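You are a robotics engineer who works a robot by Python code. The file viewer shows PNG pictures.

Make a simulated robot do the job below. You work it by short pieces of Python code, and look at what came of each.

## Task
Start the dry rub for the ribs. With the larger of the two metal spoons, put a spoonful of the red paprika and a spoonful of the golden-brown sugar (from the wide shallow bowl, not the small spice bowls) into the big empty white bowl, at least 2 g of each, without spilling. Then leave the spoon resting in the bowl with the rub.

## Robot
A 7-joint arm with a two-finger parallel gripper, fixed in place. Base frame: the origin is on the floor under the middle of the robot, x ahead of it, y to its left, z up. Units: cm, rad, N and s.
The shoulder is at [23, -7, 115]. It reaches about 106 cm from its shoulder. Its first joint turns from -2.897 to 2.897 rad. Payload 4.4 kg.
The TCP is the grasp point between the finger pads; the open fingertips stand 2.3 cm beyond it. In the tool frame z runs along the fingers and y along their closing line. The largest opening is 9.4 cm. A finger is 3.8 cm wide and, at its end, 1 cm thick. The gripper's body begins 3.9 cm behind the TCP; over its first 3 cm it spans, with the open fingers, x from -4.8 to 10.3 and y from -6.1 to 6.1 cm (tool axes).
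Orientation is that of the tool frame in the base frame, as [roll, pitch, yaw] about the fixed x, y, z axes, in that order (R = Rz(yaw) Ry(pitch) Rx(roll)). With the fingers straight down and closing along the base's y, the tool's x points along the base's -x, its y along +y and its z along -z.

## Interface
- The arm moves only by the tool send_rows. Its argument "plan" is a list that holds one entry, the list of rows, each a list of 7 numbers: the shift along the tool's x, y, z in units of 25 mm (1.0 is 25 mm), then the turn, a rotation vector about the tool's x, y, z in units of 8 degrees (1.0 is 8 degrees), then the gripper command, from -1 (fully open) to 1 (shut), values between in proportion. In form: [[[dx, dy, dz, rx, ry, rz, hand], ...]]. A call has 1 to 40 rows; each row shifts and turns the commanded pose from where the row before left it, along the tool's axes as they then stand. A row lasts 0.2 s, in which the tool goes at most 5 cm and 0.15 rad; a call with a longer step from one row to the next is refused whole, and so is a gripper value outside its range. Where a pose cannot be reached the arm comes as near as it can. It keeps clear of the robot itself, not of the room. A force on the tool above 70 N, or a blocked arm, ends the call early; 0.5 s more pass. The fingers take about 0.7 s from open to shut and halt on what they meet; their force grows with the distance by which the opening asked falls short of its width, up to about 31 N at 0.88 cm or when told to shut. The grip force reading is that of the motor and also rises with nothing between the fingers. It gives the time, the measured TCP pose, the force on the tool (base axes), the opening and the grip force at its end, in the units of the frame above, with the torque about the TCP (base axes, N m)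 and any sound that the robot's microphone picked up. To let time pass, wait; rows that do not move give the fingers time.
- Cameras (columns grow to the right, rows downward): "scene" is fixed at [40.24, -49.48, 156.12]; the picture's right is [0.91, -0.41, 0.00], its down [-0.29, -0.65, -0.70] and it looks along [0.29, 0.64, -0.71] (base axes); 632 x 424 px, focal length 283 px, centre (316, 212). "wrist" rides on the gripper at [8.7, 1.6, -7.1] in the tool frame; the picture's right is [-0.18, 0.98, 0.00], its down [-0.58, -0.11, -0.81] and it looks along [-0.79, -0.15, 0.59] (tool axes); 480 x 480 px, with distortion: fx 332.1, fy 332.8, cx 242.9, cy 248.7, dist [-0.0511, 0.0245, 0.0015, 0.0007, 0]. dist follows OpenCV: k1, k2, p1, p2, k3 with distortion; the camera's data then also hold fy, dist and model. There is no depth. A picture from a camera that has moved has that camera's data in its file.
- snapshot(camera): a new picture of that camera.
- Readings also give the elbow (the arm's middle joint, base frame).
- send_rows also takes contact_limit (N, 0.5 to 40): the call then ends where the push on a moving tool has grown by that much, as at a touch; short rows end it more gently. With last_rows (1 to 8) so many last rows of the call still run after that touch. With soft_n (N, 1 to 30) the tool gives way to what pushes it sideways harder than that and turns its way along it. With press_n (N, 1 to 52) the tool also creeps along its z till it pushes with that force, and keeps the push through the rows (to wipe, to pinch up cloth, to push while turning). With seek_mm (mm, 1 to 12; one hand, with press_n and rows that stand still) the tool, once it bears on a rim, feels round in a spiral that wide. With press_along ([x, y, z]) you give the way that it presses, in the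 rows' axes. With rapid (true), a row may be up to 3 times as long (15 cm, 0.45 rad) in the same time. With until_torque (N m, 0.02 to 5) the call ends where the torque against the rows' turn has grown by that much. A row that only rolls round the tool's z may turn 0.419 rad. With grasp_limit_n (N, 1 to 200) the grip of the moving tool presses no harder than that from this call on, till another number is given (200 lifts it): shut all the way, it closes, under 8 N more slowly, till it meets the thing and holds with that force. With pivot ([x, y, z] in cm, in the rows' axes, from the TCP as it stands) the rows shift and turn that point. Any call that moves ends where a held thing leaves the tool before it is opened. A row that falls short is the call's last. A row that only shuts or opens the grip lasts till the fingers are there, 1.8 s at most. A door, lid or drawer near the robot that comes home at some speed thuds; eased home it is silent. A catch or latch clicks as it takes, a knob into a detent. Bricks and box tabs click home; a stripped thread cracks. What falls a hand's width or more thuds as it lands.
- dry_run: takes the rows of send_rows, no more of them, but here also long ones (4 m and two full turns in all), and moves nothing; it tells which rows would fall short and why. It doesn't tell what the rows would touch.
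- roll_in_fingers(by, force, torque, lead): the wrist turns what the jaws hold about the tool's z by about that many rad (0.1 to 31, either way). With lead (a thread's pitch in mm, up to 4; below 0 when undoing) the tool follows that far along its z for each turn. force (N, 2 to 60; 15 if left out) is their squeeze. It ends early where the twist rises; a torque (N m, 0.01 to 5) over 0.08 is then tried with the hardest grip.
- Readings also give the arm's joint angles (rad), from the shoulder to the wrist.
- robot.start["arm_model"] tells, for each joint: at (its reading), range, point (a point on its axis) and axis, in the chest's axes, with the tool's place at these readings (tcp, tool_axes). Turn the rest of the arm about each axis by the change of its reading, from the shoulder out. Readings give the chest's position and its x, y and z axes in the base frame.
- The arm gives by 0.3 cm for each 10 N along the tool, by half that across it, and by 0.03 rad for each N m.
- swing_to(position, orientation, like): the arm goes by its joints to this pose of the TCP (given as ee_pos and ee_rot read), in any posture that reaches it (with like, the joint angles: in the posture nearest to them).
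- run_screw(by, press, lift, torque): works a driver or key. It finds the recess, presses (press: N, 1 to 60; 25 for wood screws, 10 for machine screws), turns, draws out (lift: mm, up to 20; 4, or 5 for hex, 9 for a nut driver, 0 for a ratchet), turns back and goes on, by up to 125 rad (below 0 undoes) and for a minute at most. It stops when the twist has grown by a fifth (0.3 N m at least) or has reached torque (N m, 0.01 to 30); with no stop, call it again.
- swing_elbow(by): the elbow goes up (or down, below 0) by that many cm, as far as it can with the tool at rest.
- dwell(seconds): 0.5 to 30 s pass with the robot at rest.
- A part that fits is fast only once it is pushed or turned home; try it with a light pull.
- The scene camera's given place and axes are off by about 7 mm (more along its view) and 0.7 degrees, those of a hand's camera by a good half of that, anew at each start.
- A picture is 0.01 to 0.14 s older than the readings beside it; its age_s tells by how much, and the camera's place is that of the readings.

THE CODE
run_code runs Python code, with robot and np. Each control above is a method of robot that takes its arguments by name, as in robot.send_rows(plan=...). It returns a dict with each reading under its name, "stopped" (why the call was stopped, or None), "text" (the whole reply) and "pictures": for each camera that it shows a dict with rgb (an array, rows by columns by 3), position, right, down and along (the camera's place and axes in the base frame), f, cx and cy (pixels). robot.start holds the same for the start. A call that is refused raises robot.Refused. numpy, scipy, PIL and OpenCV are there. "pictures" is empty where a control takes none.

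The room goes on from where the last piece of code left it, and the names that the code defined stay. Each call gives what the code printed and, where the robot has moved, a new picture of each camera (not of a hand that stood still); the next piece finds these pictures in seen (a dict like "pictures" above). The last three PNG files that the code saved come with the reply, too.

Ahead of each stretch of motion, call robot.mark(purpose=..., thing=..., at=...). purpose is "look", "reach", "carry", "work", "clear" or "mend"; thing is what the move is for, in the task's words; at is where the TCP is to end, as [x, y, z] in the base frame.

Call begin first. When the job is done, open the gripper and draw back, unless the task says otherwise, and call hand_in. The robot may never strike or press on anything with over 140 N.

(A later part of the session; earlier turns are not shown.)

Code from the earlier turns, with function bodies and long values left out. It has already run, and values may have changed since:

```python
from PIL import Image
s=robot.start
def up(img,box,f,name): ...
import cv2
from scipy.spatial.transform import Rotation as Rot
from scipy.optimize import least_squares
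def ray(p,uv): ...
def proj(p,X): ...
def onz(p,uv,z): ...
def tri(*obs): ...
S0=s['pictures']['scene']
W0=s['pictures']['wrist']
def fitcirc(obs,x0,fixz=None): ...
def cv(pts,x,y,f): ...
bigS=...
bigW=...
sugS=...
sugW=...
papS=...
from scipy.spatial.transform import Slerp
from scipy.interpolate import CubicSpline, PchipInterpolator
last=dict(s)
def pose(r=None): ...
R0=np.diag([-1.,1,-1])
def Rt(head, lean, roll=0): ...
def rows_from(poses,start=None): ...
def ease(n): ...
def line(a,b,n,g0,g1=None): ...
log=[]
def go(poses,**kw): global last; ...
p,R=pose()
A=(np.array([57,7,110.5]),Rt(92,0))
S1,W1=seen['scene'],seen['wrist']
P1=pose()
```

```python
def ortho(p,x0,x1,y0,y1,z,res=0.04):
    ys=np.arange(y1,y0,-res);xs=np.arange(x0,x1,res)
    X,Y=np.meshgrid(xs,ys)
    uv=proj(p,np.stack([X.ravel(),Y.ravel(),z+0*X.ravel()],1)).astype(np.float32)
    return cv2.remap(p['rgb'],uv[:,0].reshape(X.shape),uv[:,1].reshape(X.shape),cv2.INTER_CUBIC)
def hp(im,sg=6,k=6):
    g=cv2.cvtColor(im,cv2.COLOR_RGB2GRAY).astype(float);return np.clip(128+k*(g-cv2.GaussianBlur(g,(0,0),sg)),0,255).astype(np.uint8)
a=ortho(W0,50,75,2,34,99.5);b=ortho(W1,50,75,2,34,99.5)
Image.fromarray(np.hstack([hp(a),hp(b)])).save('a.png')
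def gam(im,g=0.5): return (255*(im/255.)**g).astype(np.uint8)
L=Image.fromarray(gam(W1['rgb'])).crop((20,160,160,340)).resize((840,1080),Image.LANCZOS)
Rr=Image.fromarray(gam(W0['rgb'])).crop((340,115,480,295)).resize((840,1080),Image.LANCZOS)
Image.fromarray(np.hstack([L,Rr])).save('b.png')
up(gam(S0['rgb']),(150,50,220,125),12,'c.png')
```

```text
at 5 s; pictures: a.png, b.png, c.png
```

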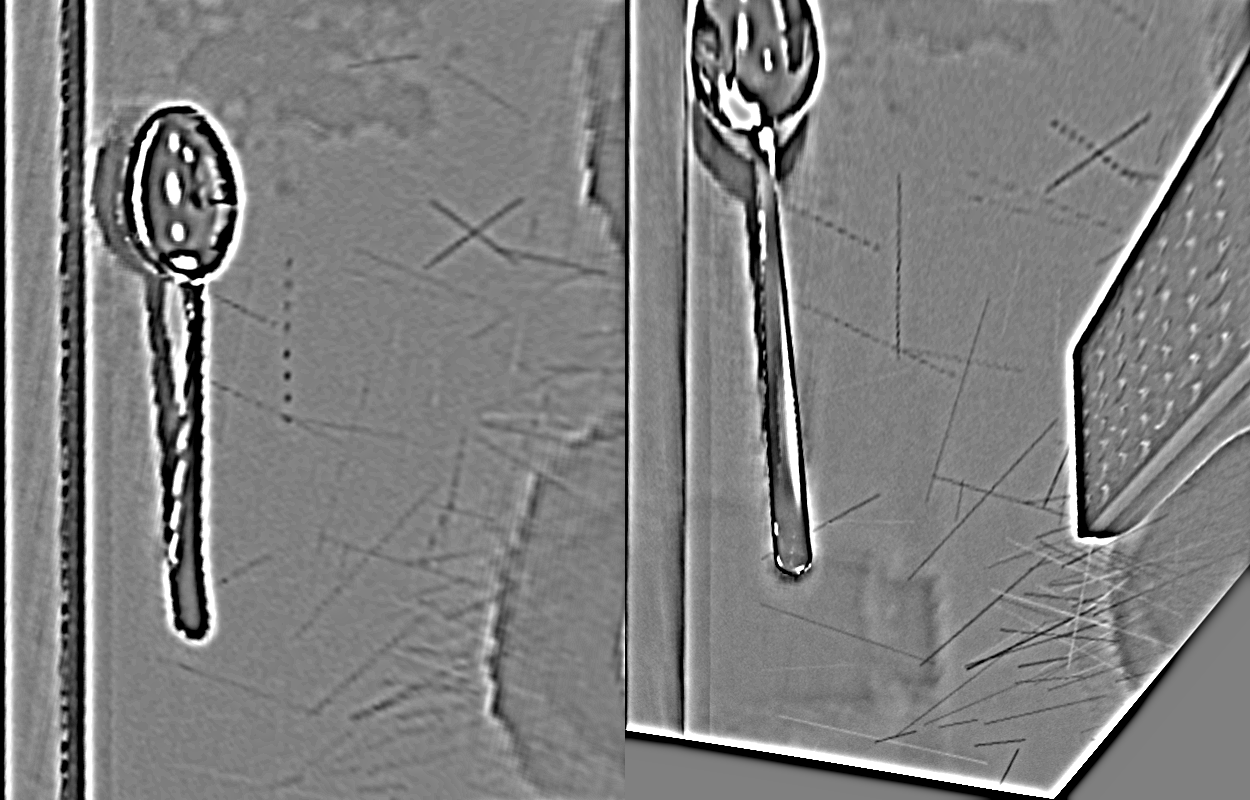

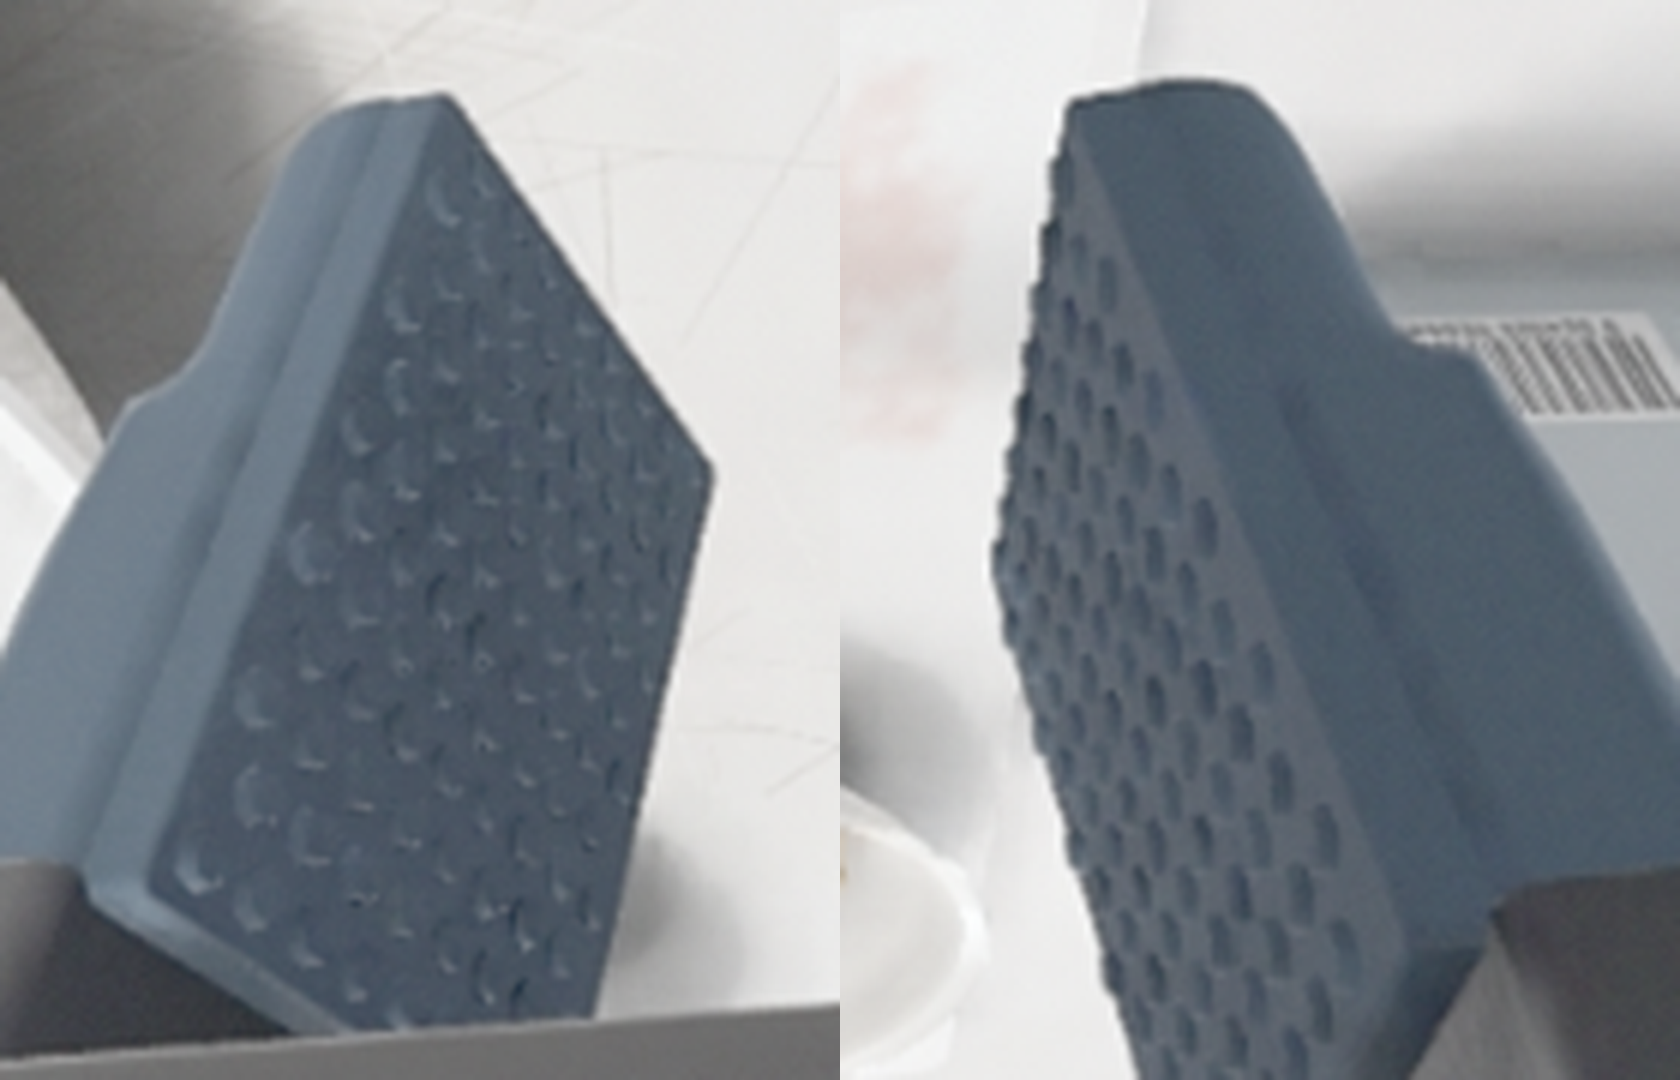

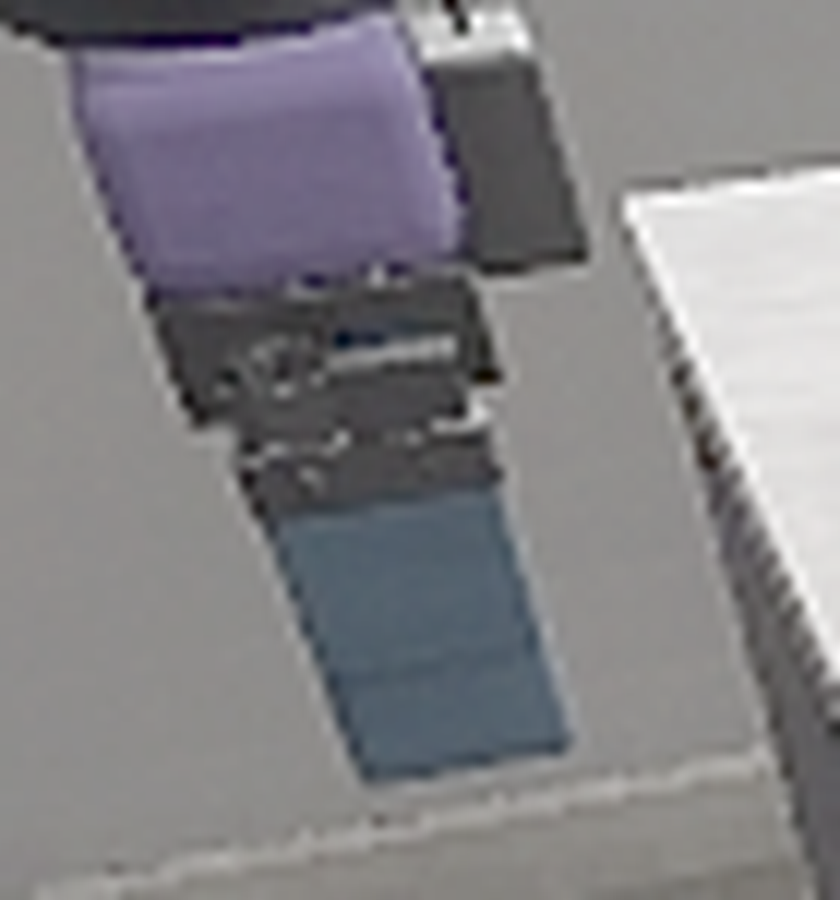

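```python
P0=pose(s)
def o2uv(p,px): return proj(p,[50+px[0]*.04,34-px[1]*.04,99.5])[0]
M=[((474,232),(476,152)),((287,417),(273,349)),((323,539),(310,477)),((352,718),(342,668)),((310,713),(296,664)),((426,267),(422,190)),((522,198),(523,117)),((274,554),(255,494)),((300,637),(283,578)),((278,325),(255,248))]
M=[(o2uv(W0,a),o2uv(W1,b)) for a,b in M]
def corr(p,e):
    C=np.stack([p['right'],p['down'],p['along']],1);q=dict(p)
    q['position']=np.array(p['position'])+C@e[:3];C=C@Rot.from_rotvec(np.radians(e[3:6])).as_matrix()
    q['right'],q['down'],q['along']=C.T;return q
fw=[((20+447/6-.5,160+92/6-.5),(1,-1)),((20+716/6-.5,160+472/6-.5),(-1,-1)),((340+(1068-840)/6-.5,115+100/6-.5),(1,1)),((340+(994-840)/6-.5,115+565/6-.5),(-1,1))]
fs=[(P0,(150+365/12-.5,50+785/12-.5),(1.9,-5.4,2.25)),(P0,(150+572/12-.5,50+750/12-.5),(-1.9,-5.4,2.25)),(P1,(240+345/11-.5,120+822/11-.5),(1.9,5.1,2.3)),(P1,(240+762/11-.5,120+698/11-.5),(1.9,-5.1,2.3)),(P1,(240+697/11-.5,120+620/11-.5),(-1.9,-4.7,2.3))]
def circres(p,pts,q):
    out=[]
    for uv in pts:
        X=onz(p,uv,q[3]);a=np.arctan2(X[1]-q[1],X[0]-q[0])
        C=proj(p,[[q[0]+q[2]*np.cos(t),q[1]+q[2]*np.sin(t),q[3]] for t in(a,a+.01)]);t=C[1]-C[0];t/=np.linalg.norm(t);e=uv-C[0]
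        out.append(e[0]*t[1]-e[1]*t[0])
    return np.array(out)
hend=[(286.6,197.8),(155+88/9-.5,115+452/9-.5),(200+305/6-.5,120+85/6-.5)]
def res(x):
    ew,es,zb=x[:6],x[6:12],x[12];w0,w1,sc=corr(W0,ew),corr(W1,ew),corr(S0,es)
    r=[ew[:3]/.3,ew[3:]/.3,es[:3]/np.array([.5,.5,.9]),es[3:]/.5]
    for a,b in M:
        r.append((proj(w0,onz(w1,b,zb))[0]-a)/0.9)
    fx,fy,fz=x[13:16];r.append((x[13:16]-[1.88,4.75,2.28])/.05)
    for uv,(sx,sy) in fw: r.append((proj(w0,P0[0]+P0[1]@[sx*fx,sy*fy,fz])[0]-uv)/1.)
    for P,uv,t in fs: r.append((proj(sc,P[0]+P[1]@t)[0]-uv)/.8)
    r+= [circres(sc,bigS,x[16:20])/.7,circres(w0,bigW,x[16:20])/.7,circres(sc,sugS,x[20:24])/.7,circres(w0,sugW,x[20:24])/.7]
    for c,uv in zip((sc,w0,w1),hend): r.append((proj(c,x[24:27])[0]-uv)/.8)
    return np.concatenate(r)
x0=np.r_[np.zeros(12),101,1.9,4.7,2.3,79,8.7,9.6,105.5,81.8,28,8.5,105.5,57,9,101]
o=least_squares(res,x0);X=o.x;print(X);print(o.fun.round(1));print(np.sqrt(np.diag(np.linalg.inv(o.jac.T@o.jac))))
```

```text
[  0.111  -0.132   0.337  -0.114   0.189   0.133  -0.382  -0.625   0.735   0.254  -0.461   0.037 101.223   1.839   4.81    2.273  77.892   9.502
   9.433 106.236  80.382  28.179   8.285 106.466  56.38    9.756 101.443]
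[ 0.4 -0.4  1.1 -0.4  0.6  0.4 -0.8 -1.2  0.8  0.5 -0.9  0.1 -0.2  0.7 -0.1  0.3  0.1 -0.   0.   0.3 -0.4  0.1 -0.4  0.3 -0.6 -0.  -0.3 -0.5  0.7
 -0.6  0.5 -1.8 -0.8  1.2 -0.1  0.5  0.2 -0.1 -0.4 -0.3 -0.7 -0.2  1.  -0.2  0.1  0.4 -0.4  1.3  0.1 -0.4  0.3 -1.9 -0.3 -0.6 -0.1 -0.7 -1.1 -0.8
  0.4  0.2 -0.4 -0.7 -0.9 -0.3  0.3 -0.9  1.6  1.5 -0.4 -1.6 -0.1  0.8  0.9  0.3 -0.7  0.1  0.4 -1.   0.2 -0.  -0.3 -0.4 -0.  -0.2 -0.4 -0.4 -0.4
 -0.1 -0.6  0.1  1.4 -0.6 -0.2  0.1  0.6 -0.1  0.4 -0.  -0.1  0.1 -0.1 -0.8  0.9  0.9  1.3  0.3 -0.3]
[0.045 0.057 0.103 0.146 0.158 0.148 0.38  0.301 0.335 0.222 0.277 0.236 0.126 0.025 0.039 0.048 0.198 0.131 0.057 0.192 0.268 0.158 0.061 0.219
 0.047 0.094 0.156]
at 5 s; pictures: none, as the robot has not moved
```

```python
EW,ES,ZB=X[:6].copy(),X[6:12].copy(),X[12]
w0,w1,sc=corr(W0,EW),corr(W1,EW),corr(S0,ES)
E=X[24:27].copy()
neck=tri((w0,cv([(1003,320)],155,115,9)[0]),(w1,cv([(512,948)],200,120,6)[0]));print('neck',neck)
tip=tri((w0,cv([(1475,215)],155,115,9)[0]),(w1,cv([(560,1145)],200,120,6)[0]));print('tip',tip)
d=neck[0]-E;print(np.degrees(np.arctan2(d[1],d[0])));d=tip[0]-E;print(np.degrees(np.arctan2(d[1],d[0])))
rim0=cv([(1010,300),(1040,235),(1110,178),(1200,148),(1290,137),(1380,145),(1450,172),(1476,215),(1440,280),(1370,330),(1280,368),(1180,383),(1080,376),(1025,348)],155,115,9)
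rim1=cv([(402,1030),(425,990),(470,962),(560,945),(630,962),(672,1000),(680,1040),(660,1095),(615,1135),(550,1146),(480,1122),(425,1078)],200,120,6)
def ell(q,t):
    Rr=Rot.from_euler('ZYX',[q[5],q[6],q[7]],degrees=True).as_matrix()
    return q[:3]+np.stack([q[3]*np.cos(t),q[4]*np.sin(t)*(1-q[8]*np.cos(t)),0*t],1)@Rr.T
T=np.linspace(0,2*np.pi,721)[:-1]
def cres(C,pts):
    out=[]
    for uv in pts:
        i=np.linalg.norm(C-uv,axis=1).argmin();t=C[(i+1)%len(C)]-C[i-1];t/=np.linalg.norm(t);e=uv-C[i];out.append(e[0]*t[1]-e[1]*t[0])
    return np.array(out)
o=least_squares(lambda q:np.r_[cres(proj(w0,ell(q,T)),rim0),cres(proj(w1,ell(q,T)),rim1),(q[5]-95)/2,q[7]/2],[55,26,102.7,3.2,2.1,95,0,0,0]);print(o.x,o.fun.std());SP=o.x
hd=np.radians(95);u=np.array([np.cos(hd),np.sin(hd),0]);v=np.array([u[1],-u[0],0])
d=SP[:3]-E;print('head',np.degrees(np.arctan2(d[1],d[0])))
# handle edges in W1 on an assumed slope
for pl,pr in [((247,140),(385,130)),((290,290),(417,280)),((340,450),(448,440)),((388,600),(478,590)),((438,760),(503,750)),((478,880),(523,875))]:
    z=101.5
    for k in range(5):
        a=onz(w1,cv([pl],200,120,6)[0],z);b=onz(w1,cv([pr],200,120,6)[0],z);z=E[2]+((a-E)@u)/13.2*(neck[0][2]-E[2])
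    print('s',round((a-E)@u,2),'w',round((a-b)@v,2),'mid',(a+b)/2)
for px,hw in [((140,487),.6),((250,457),.65),((400,430),.6),((550,410),.5),((700,385),.4),((850,360),.3),((970,343),.25)]:
    o_,d_=ray(w0,cv([px],155,115,9)[0]);t=(hw-(o_-E)@v)/(d_@v);Q=o_+t*d_;print('far edge s',round((Q-E)@u,2),'z',round(Q[2]-ZB,2))
```

```text
neck (array([ 55.366,  23.231, 102.74 ]), [0.04, 0.04])
tip (array([ 54.868,  29.531, 102.778]), [0.02, 0.02])
94.30024697295592
94.37036734357609
[ 54.995  26.432 102.777   3.09    1.979  95.542  -1.852   1.514   0.17 ] 0.6385355091584327
head 94.74533038630774
s 0.43 w 1.28 mid [ 56.366  10.292 101.486]
s 2.15 w 1.25 mid [ 56.22   11.989 101.654]
s 4.24 w 1.15 mid [ 56.035  14.055 101.86 ]
s 6.51 w 1.04 mid [ 55.822  16.289 102.083]
s 9.34 w 0.82 mid [ 55.606  19.066 102.361]
s 11.83 w 0.61 mid [ 55.394  21.556 102.604]
far edge s 0.45 z 0.26
far edge s 2.17 z 0.1
far edge s 4.58 z 0.36
far edge s 6.93 z 0.83
far edge s 9.19 z 1.18
far edge s 11.36 z 1.51
far edge s 13.04 z 1.79
at 5 s; pictures: none, as the robot has not moved
```

```python
G=(np.array([55.83,16.33,103.8]),Rt(94.8,-4))
robot.mark(purpose='reach',thing='larger metal spoon',at=G[0].tolist())
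r=go(line(pose(),(G[0]+[0,0,1.1],G[1]),9,-1,0.25))
```

```text
time_s: 6.9
ee_pos: [55.96, 16.57, 104.69]
ee_rot: [-3.136, 0.071, -1.485]
wrist_force: [-0.1, 0.1, -0.2]
moment: [-0.02, 0.02, 0.01]
width: 3.65
gripper_force: 0.1
joint angles: [-0.82, 0.319, -0.251, 2.391, 0.34, 0.421, -1.384]
elbow: [36.55, 6.2, 158.37]
joints allow a turn about the tool's z of: [3.665, -3.142]
chest position: [23.18, -0.12, 114.88]
chest axes: [[1.0, 0.0, -0.0012], [0.0, 1.0, -0.0002], [0.0012, 0.0002, 1.0]]
err [ 0.13  0.24 -0.21] [ 0.312 -0.068 -0.115]
at 7 s; pictures: scene, wrist
```

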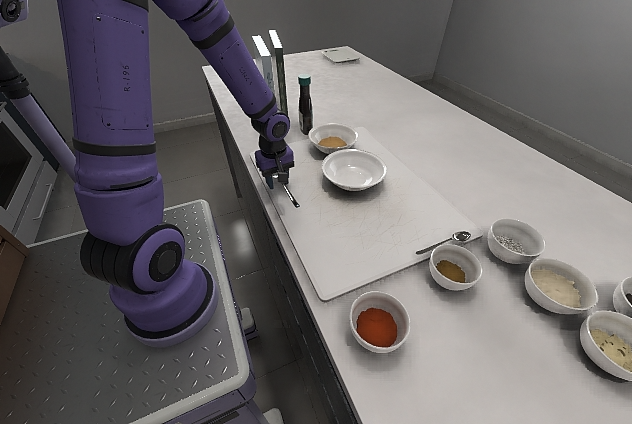

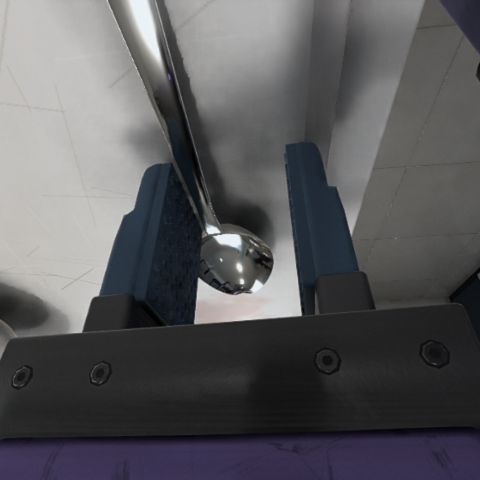

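```python
S2,W2=seen['scene'],seen['wrist'];P2=pose()
print({k:v for k,v in W2.items() if k!='rgb'})
print(r['pictures'].keys())
up(gam(W2['rgb'],.7),(60,0,380,330),4,'a.png')
up(gam(S2['rgb'],.7),(240,125,340,215),11,'b.png')
if 'wrist' in r['pictures']: up(gam(r['pictures']['wrist']['rgb'],.7),(60,0,380,330),4,'c.png')
```

```text
{'position': array([ 55.15,   7.19, 111.2 ]), 'right': array([-0.995,  0.097,  0.009]), 'down': array([0.059, 0.53 , 0.846]), 'along': array([ 0.077,  0.842, -0.533]), 'f': 332.1, 'cx': 242.9, 'cy': 248.7, 'fy': 332.8, 'dist': array([-0.051,  0.025,  0.002,  0.001,  0.   ]), 'model': 'radial', 'age_s': 0.032}
dict_keys([])
at 7 s; pictures: a.png, b.png
```

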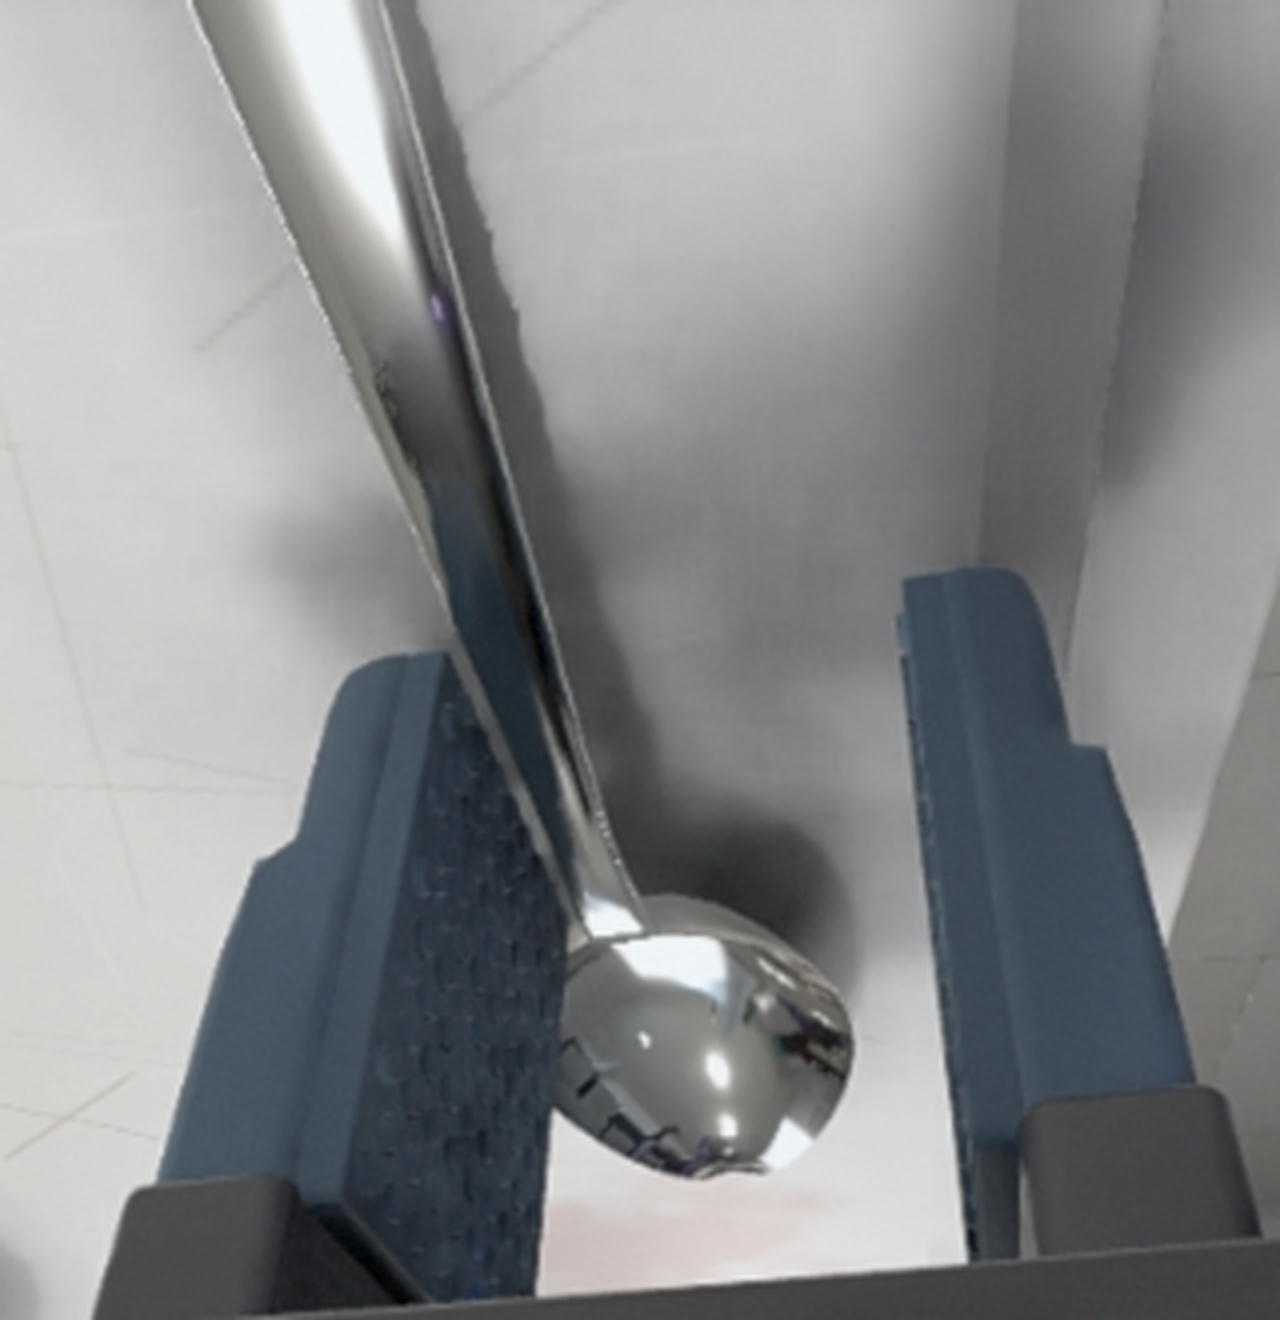

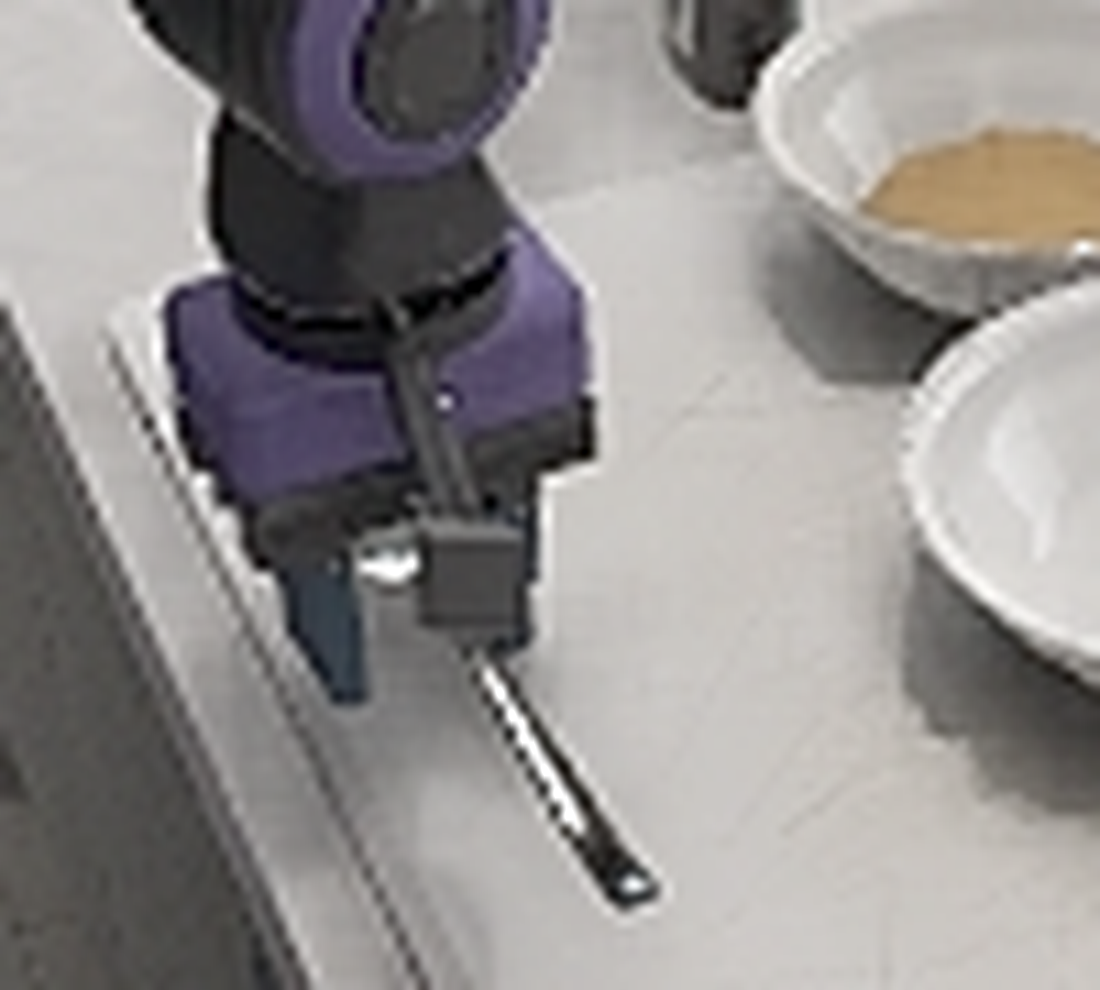

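```python
def snap(c,n=1):
    ps=[robot.snapshot(camera=c)['pictures'][c] for i in range(n)]
    q=dict(ps[-1]);q['rgb']=np.mean([p['rgb'] for p in ps],0).round().astype(np.uint8);return q
W2b=snap('wrist');S2b=snap('scene')
print(np.abs(W2b['rgb'].astype(int)-W2['rgb']).mean(), (np.abs(W2b['rgb'].astype(int)-W2['rgb']).max(2)>40).sum())
w2=corr(W2b,EW)
a=ortho(w1,50,75,2,34,ZB);b=ortho(w2,50,75,2,34,ZB)
Image.fromarray(np.hstack([hp(a),hp(b)])).save('a.png')
up(np.clip(np.abs(S2b['rgb'].astype(int)-S0['rgb'])*3,0,255).astype(np.uint8),(0,0,632,424),2,'b.png')
print('end',onz(sc,cv([(642,905)],240,125,11)[0],E[2]))
print('neck',onz(w2,cv([(620,938)],60,0,4)[0],102.8))
rim2=cv([(575,955),(660,927),(740,938),(810,975),(850,1030),(845,1100),(800,1160),(700,1178),(620,1155),(565,1115)],60,0,4)
def f(x):
    q=SP.copy();q[:2]=x[:2];q[5]=x[2];return np.r_[cres(proj(w2,ell(q,T)),rim2),(x[2]-98)/5]
o=least_squares(f,[56,23,98]);print(o.x,o.fun)
for pl,pr,z in [((187,5),(383,0),101.6),((300,260),(445,240),101.85),((400,490),(510,465),102.15),((490,730),(575,720),102.45)]:
    a=onz(w2,cv([pl],60,0,4)[0],z);b=onz(w2,cv([pr],60,0,4)[0],z);print((a+b)/2,np.linalg.norm(a-b))
```

```text
7.476752025462963 0
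end [ 58.249   5.195 101.443]
neck [ 57.281  18.964 102.8  ]
[56.838 22.153 91.554] [ 0.766 -1.079 -0.528  0.171 -0.16  -0.227 -0.745  0.804 -0.906 -1.277 -1.289]
[ 57.98   10.588 101.6  ] 1.1947319805211516
[ 57.856  11.988 101.85 ] 1.0251208249985708
[ 57.692  13.616 102.15 ] 0.9067659618755977
[ 57.602  16.035 102.45 ] 0.7922926044749239
at 7 s; pictures: a.png, b.png
```

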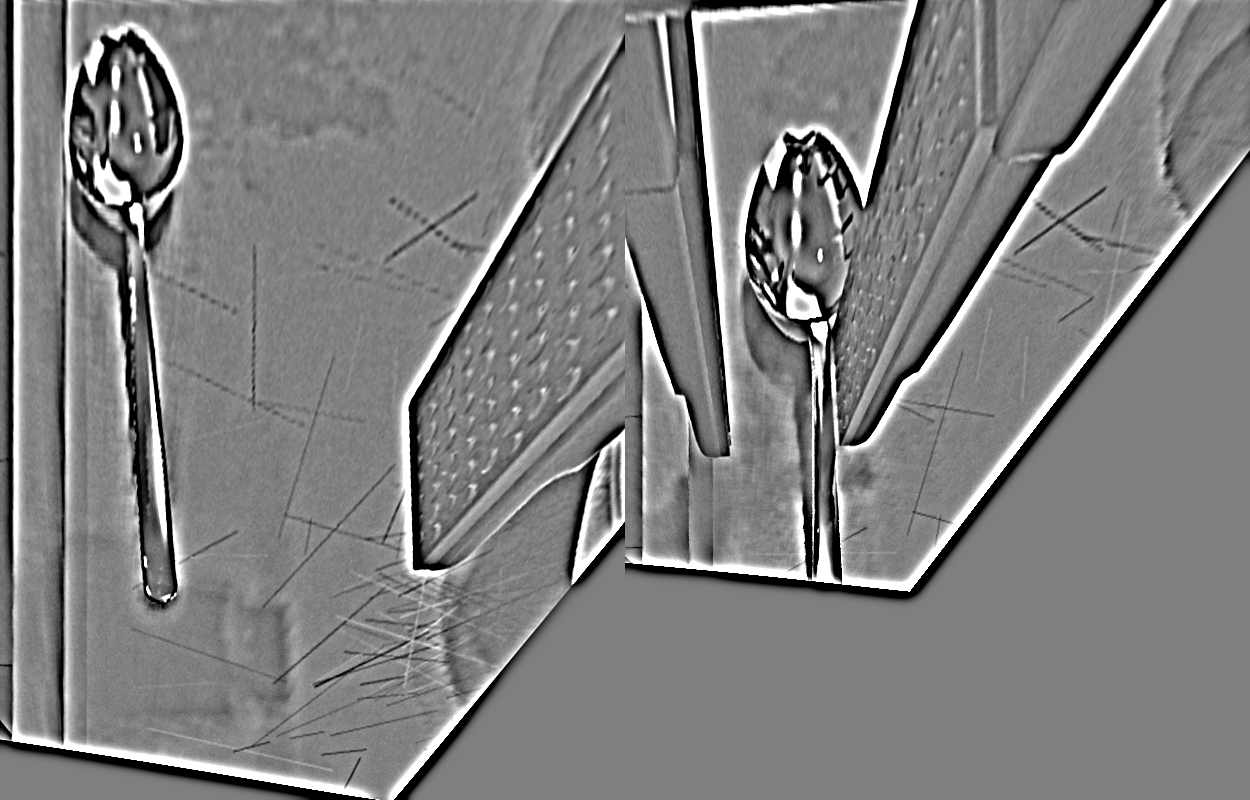

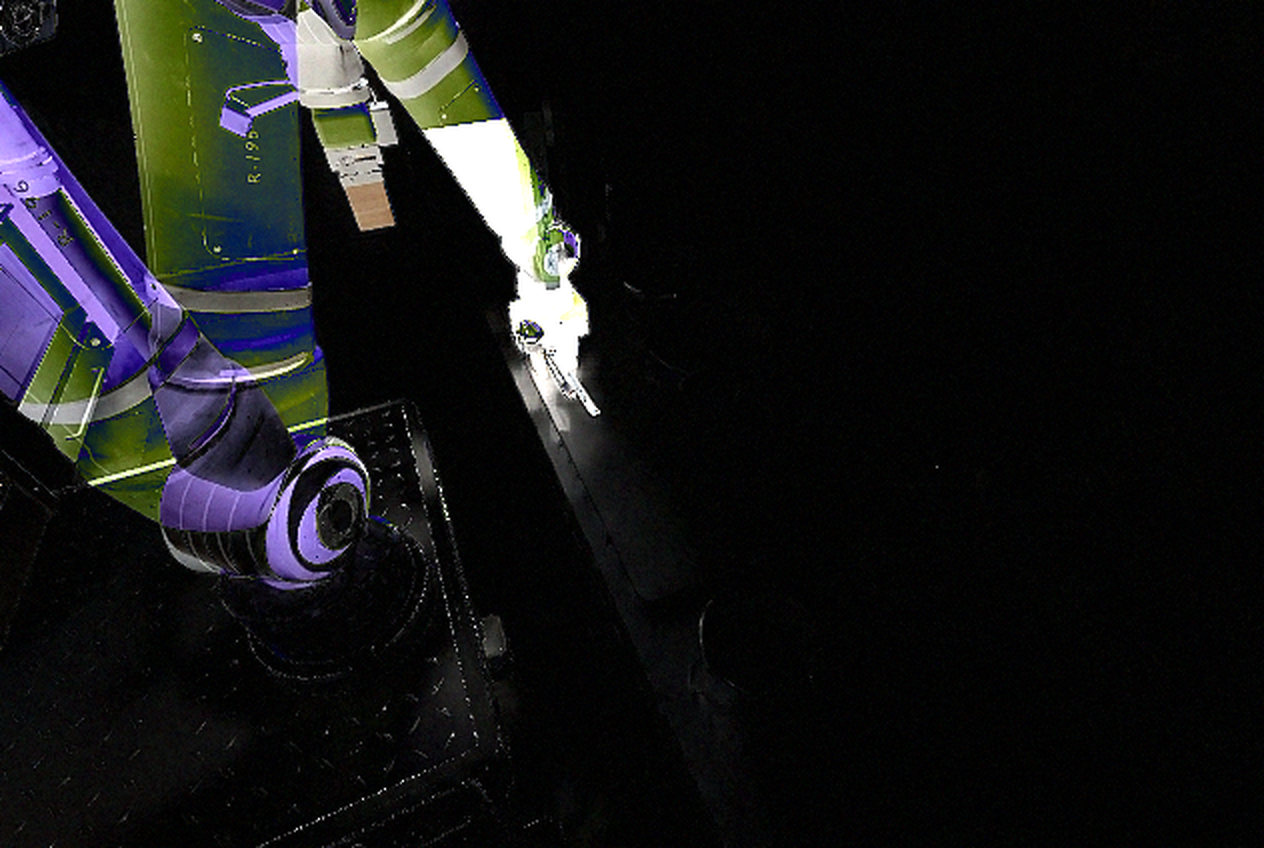

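```python
allrows=[rows_from(line(P0,(np.array([57,7.5,110.5]),Rt(92,0)),19,-1),P0),rows_from(line(P1,(G[0]+[0,0,1.1],G[1]),9,-1,0.25),P1)]
G=(np.array([57.84,12.1,103.8]),Rt(94.8,-4))
robot.mark(purpose='reach',thing='larger metal spoon',at=G[0].tolist())
pl=line(pose(),(G[0]+[0,0,.25],G[1]),8,0.25)
pl+=[(G[0]+[0,0,z],G[1],0.25) for z in np.arange(.15,-.46,-.1)]
pl+=[(pl[-1][0]+[0,0,.15],G[1],0.25)]
r=go(pl,contact_limit=3,last_rows=1)
```

```text
time_s: 11.2
ee_pos: [57.8, 11.84, 103.59]
ee_rot: [-3.138, 0.071, -1.485]
wrist_force: [0.4, -0.2, -0.2]
moment: [-0.03, 0.01, 0.02]
width: 3.65
gripper_force: 0.0
joint angles: [-0.668, 0.333, -0.225, 2.414, 0.361, 0.394, -1.532]
elbow: [38.67, 4.04, 157.5]
joints allow a turn about the tool's z of: [5.411, -2.967]
chest position: [23.18, -0.13, 114.88]
chest axes: [[1.0, 0.0, -0.0012], [0.0, 1.0, -0.0001], [0.0012, 0.0001, 1.0]]
stopped in row 16: the force on the tool changed by as much as was asked; the commanded pose now lies on the row's line, as far along as the tool got
err [-0.04 -0.26  0.09] [ 0.198 -0.068 -0.115]
at 11 s; pictures: scene, wrist
```

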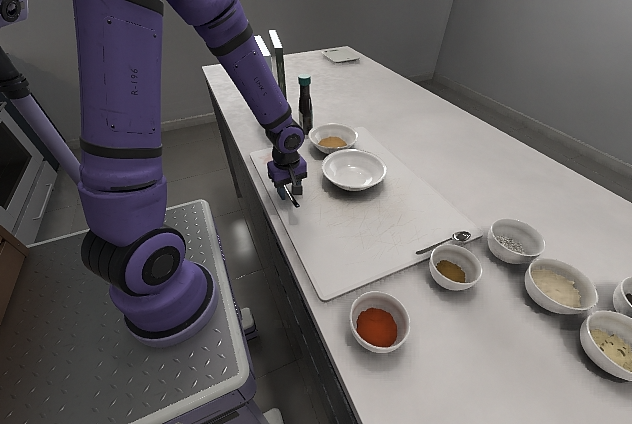

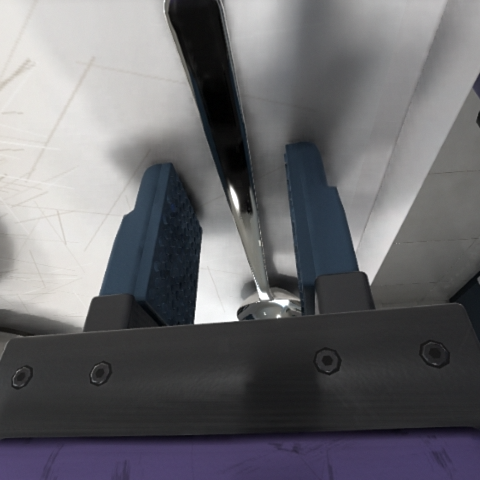

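```python
S3,W3=seen['scene'],seen['wrist'];P3=pose();w3=corr(W3,EW)
up(gam(W3['rgb'],.7),(120,0,360,330),4,'a.png')
for a,b,z in [((176,40),(227,40),101.5),((215,165),(250,160),101.8),((243,250),(264,250),102.3)]:
    m=(onz(w3,a,z)+onz(w3,b,z))/2;print(m,P3[1].T@(m-P3[0]))
robot.mark(purpose='reach',thing='larger metal spoon',at=P3[0].tolist())
r=go([(P3[0],P3[1],g) for g in (0.5,0.7,1,1)])
```

```text
[ 58.103   6.515 101.5  ] [5.466 0.161 1.706]
[ 57.811  10.212 101.8  ] [1.746 0.134 1.67 ]
[ 57.46  14.83 102.3 ] [-2.909  0.088  1.5  ]
time_s: 12.4
ee_pos: [57.82, 11.82, 103.59]
ee_rot: [-3.141, 0.069, -1.485]
wrist_force: [-0.2, 0.3, 1.0]
mean force: [0.01, -0.06, -0.14]
moment: [0.02, 0.03, 0.02]
width: 1.0
gripper_force: 30.4
joint angles: [-0.667, 0.335, -0.223, 2.412, 0.361, 0.398, -1.534]
elbow: [38.67, 4.04, 157.5]
joints allow a turn about the tool's z of: [5.411, -2.967]
chest position: [23.19, -0.13, 114.88]
chest axes: [[1.0, 0.0, -0.0012], [0.0, 1.0, -0.0001], [0.0012, 0.0001, 1.0]]
err [ 0.02 -0.02  0.  ] [-0.172  0.115 -0.   ]
at 12 s; pictures: scene, wrist, a.png
```

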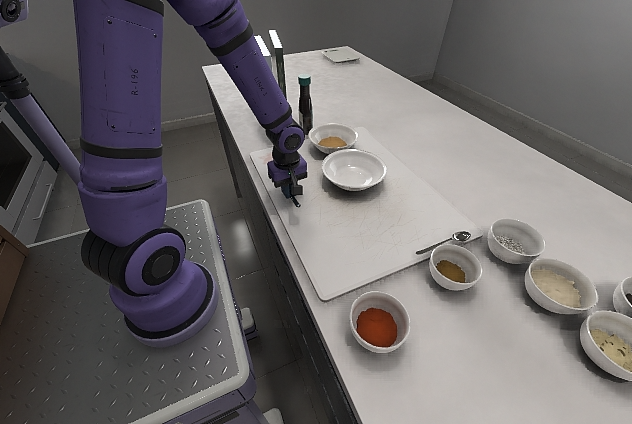

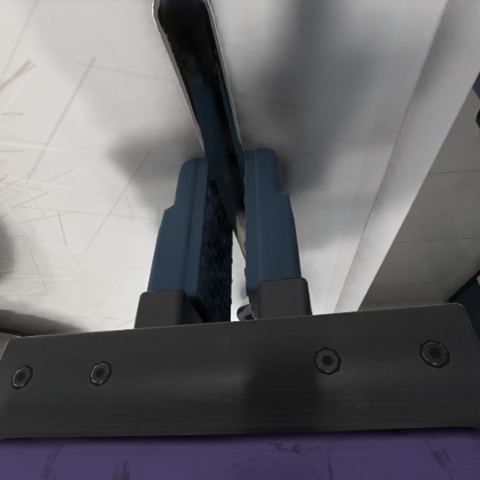

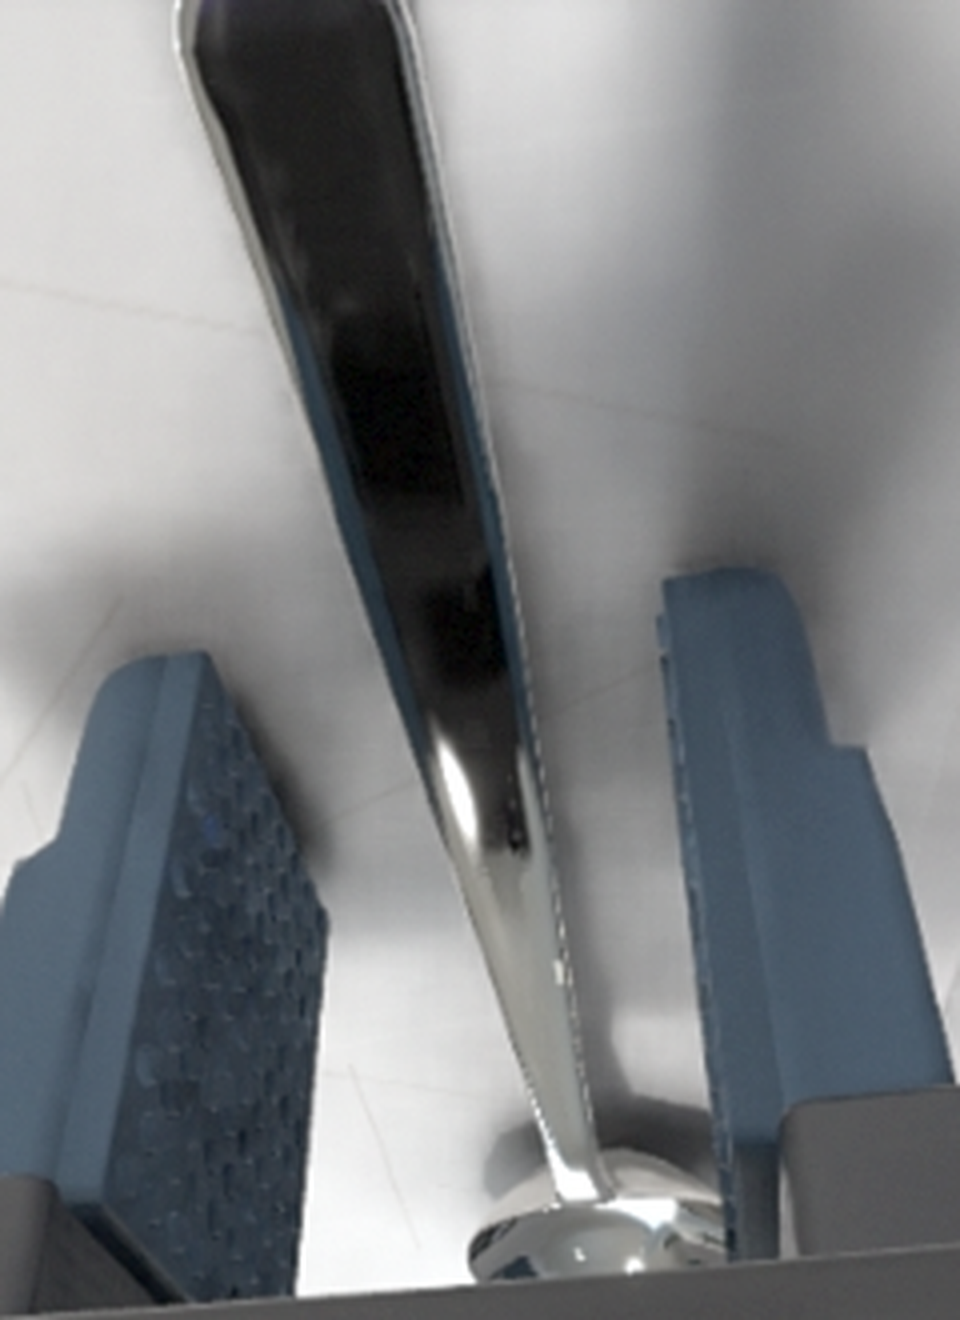

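```python
S4,W4=seen['scene'],seen['wrist'];P4=pose()
ZB=101.12
SC=P4[1].T@(np.array([56.96,22.12,102.68])-P4[0]);print('spoon rim centre in tool',SC)
Sa=snap('scene',6)
def powder(img,box,kind):
    hsv=cv2.cvtColor(cv2.resize(img,None,fx=4,fy=4,interpolation=cv2.INTER_CUBIC),cv2.COLOR_RGB2HSV)
    m=(hsv[...,1]>(130 if kind=='p' else 75))&((hsv[...,0]<25)|(hsv[...,0]>172))
    mm=np.zeros_like(m);x0,y0,x1,y1=[4*b for b in box];mm[y0:y1,x0:x1]=m[y0:y1,x0:x1]
    c=max(cv2.findContours(mm.astype(np.uint8),cv2.RETR_EXTERNAL,cv2.CHAIN_APPROX_NONE)[0],key=len)[:,0,:]
    return (c+.5)/4-.5
pc=powder(Sa['rgb'],(345,290,415,355),'p')[::8]
for z in (105,106,107):
    o=least_squares(lambda q:circres(sc,papS,np.r_[q,z]),[60,-33,5.5]);c=o.x
    o2=least_squares(lambda q:circres(sc,pc[(pc[:,1]-328)-.7*(pc[:,0]-377)<8],np.r_[c[:2],q]),[4,102]);print(z,c,o2.x,o2.fun.std())
sg=powder(S0['rgb'],(312,130,352,152),'s')[::4];sgw=powder(W0['rgb'],(280,245,345,280),'s')[::4]
a=sg[sg[:,1]<144];b=sgw[sgw[:,1]+.1*(sgw[:,0]-312)>260]
o2=least_squares(lambda q:np.r_[circres(sc,a,q),circres(w0,b,q)],[80.4,28.2,5,103]);print('sugar',o2.x,o2.fun.std())
up(Sa['rgb'],(335,280,425,370),12,'a.png')
up(Sa['rgb'],(300,115,395,200),12,'b.png')
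def spline(keys,n,g=1,easef=ease):
    # keys: (t, x,y,z, head,lean,roll)
    K=np.array(keys,float);f=PchipInterpolator(K[:,0],K[:,1:])
    return [(f(u)[:3],Rt(*f(u)[3:]),g) for u in K[0,0]+easef(n)*(K[-1,0]-K[0,0])]
def hlr(R=None):
    R=pose()[1] if R is None else R
    return Rot.from_matrix(R@R0).as_euler('ZYX',degrees=True)
pl=spline([(0,*P4[0],*hlr()),(.1,58,10.8,108.5,94,-4,0),(.45,63,-8,118,91,10,0),(1,67.5,-36,121,90,36,0)],26)
print(np.abs(np.array(rows_from(pl))).max(0));print(robot.dry_run(plan=[rows_from(pl)])['text'])
```

```text
spoon rim centre in tool [-10.248  -0.025   1.62 ]
105 [ 60.053 -31.974   5.549] [  3.99  100.768] 0.4548069826253368
106 [ 59.665 -32.297   5.44 ] [  3.912 101.851] 0.45480698383424667
107 [ 59.278 -32.62    5.331] [  3.834 102.934] 0.4548069821909409
sugar [ 80.225  28.453   4.878 102.687] 0.4962326162022586
[1.558 0.356 0.699 0.006 0.383 0.066 1.   ]
every row is in reach
at 12 s; pictures: scene, wrist, a.png, b.png
```

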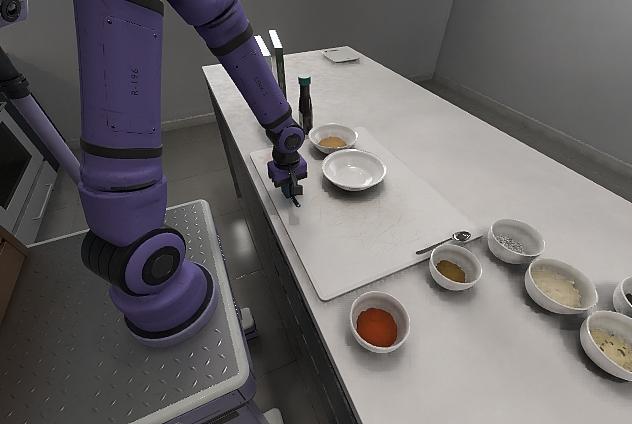

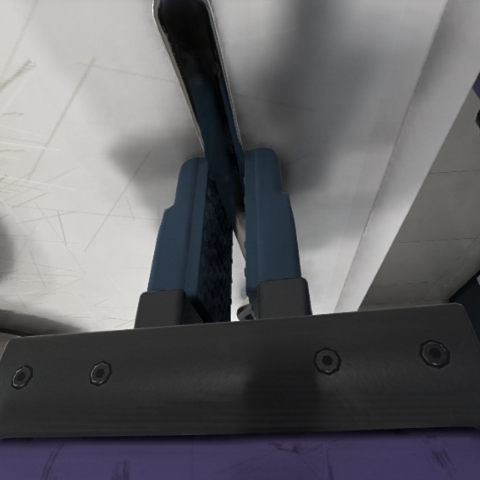

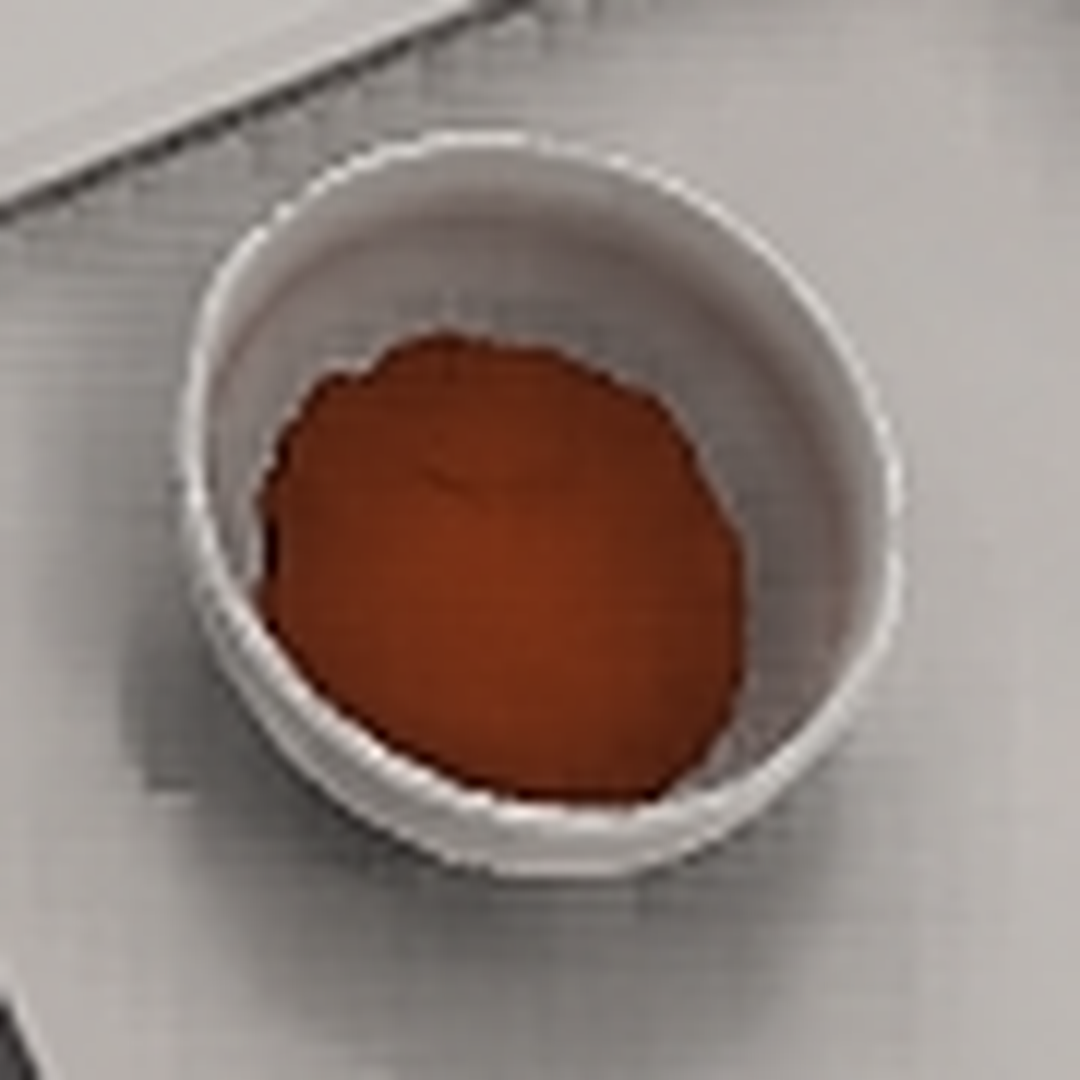

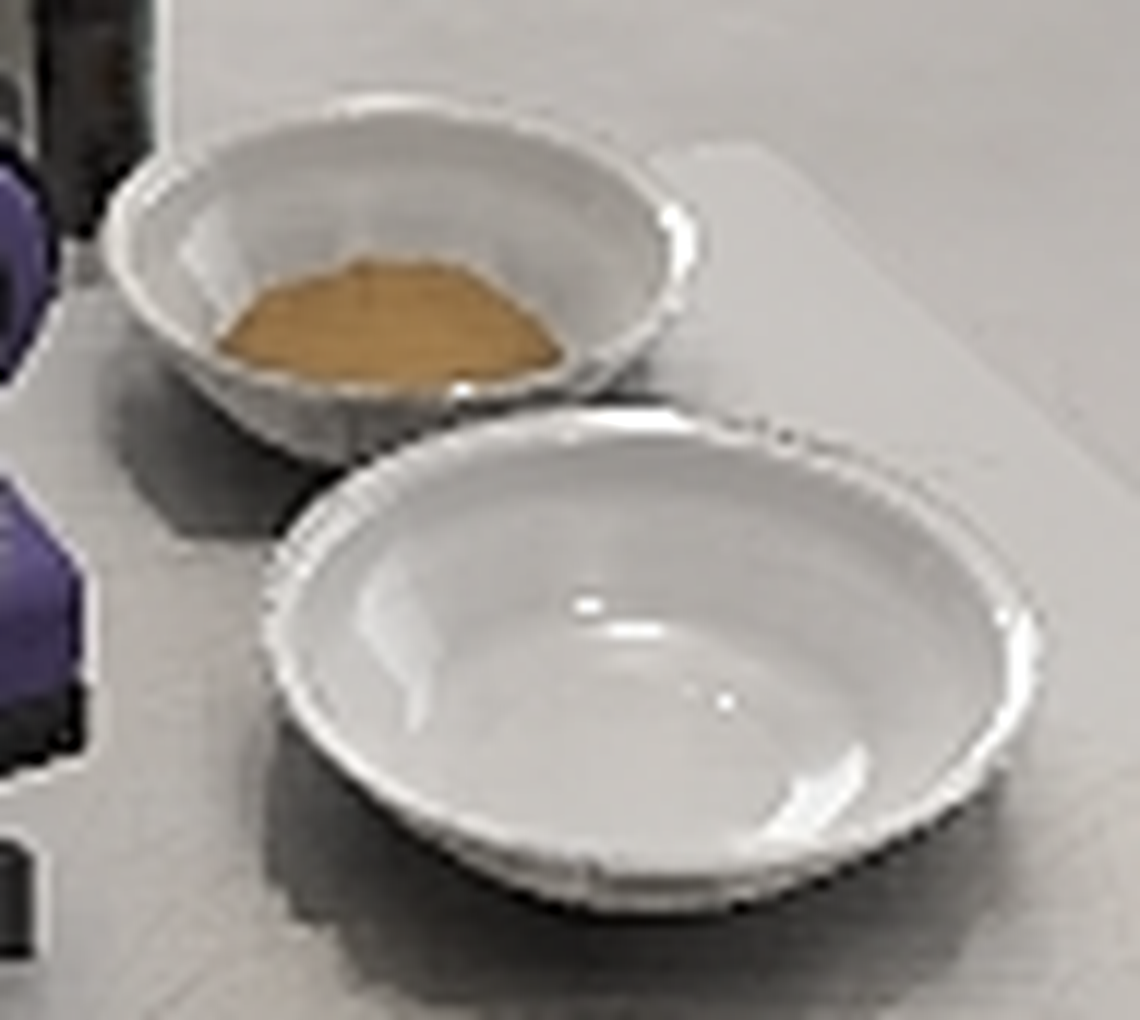

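```python
robot.mark(purpose='carry',thing='larger metal spoon, to the red paprika',at=[66.5,-37,119])
pl=spline([(0,*P4[0],*hlr()),(.1,58,10.8,108.5,94,-4,0),(.45,63,-8,116.5,91,10,0),(1,66.5,-37,119,90,36,0)],26)
r=go(pl)
```

```text
time_s: 18.0
ee_pos: [66.34, -37.07, 118.99]
ee_rot: [-3.141, -0.623, -1.57]
wrist_force: [-0.1, 0.0, -0.9]
moment: [-0.04, 0.01, -0.02]
width: 1.0
gripper_force: 31.5
joint angles: [-0.274, 0.323, -0.82, 2.107, -0.586, 0.581, -1.597]
elbow: [40.74, -5.19, 158.18]
joints allow a turn about the tool's z of: [6.109, -1.571]
chest position: [23.02, -0.14, 114.9]
chest axes: [[1.0, 0.0, -0.0013], [0.0, 1.0, 0.0004], [0.0013, -0.0004, 1.0]]
err [-0.16 -0.07 -0.01] [ 0.061 -0.305 -0.037]
at 18 s; pictures: scene, wrist
```

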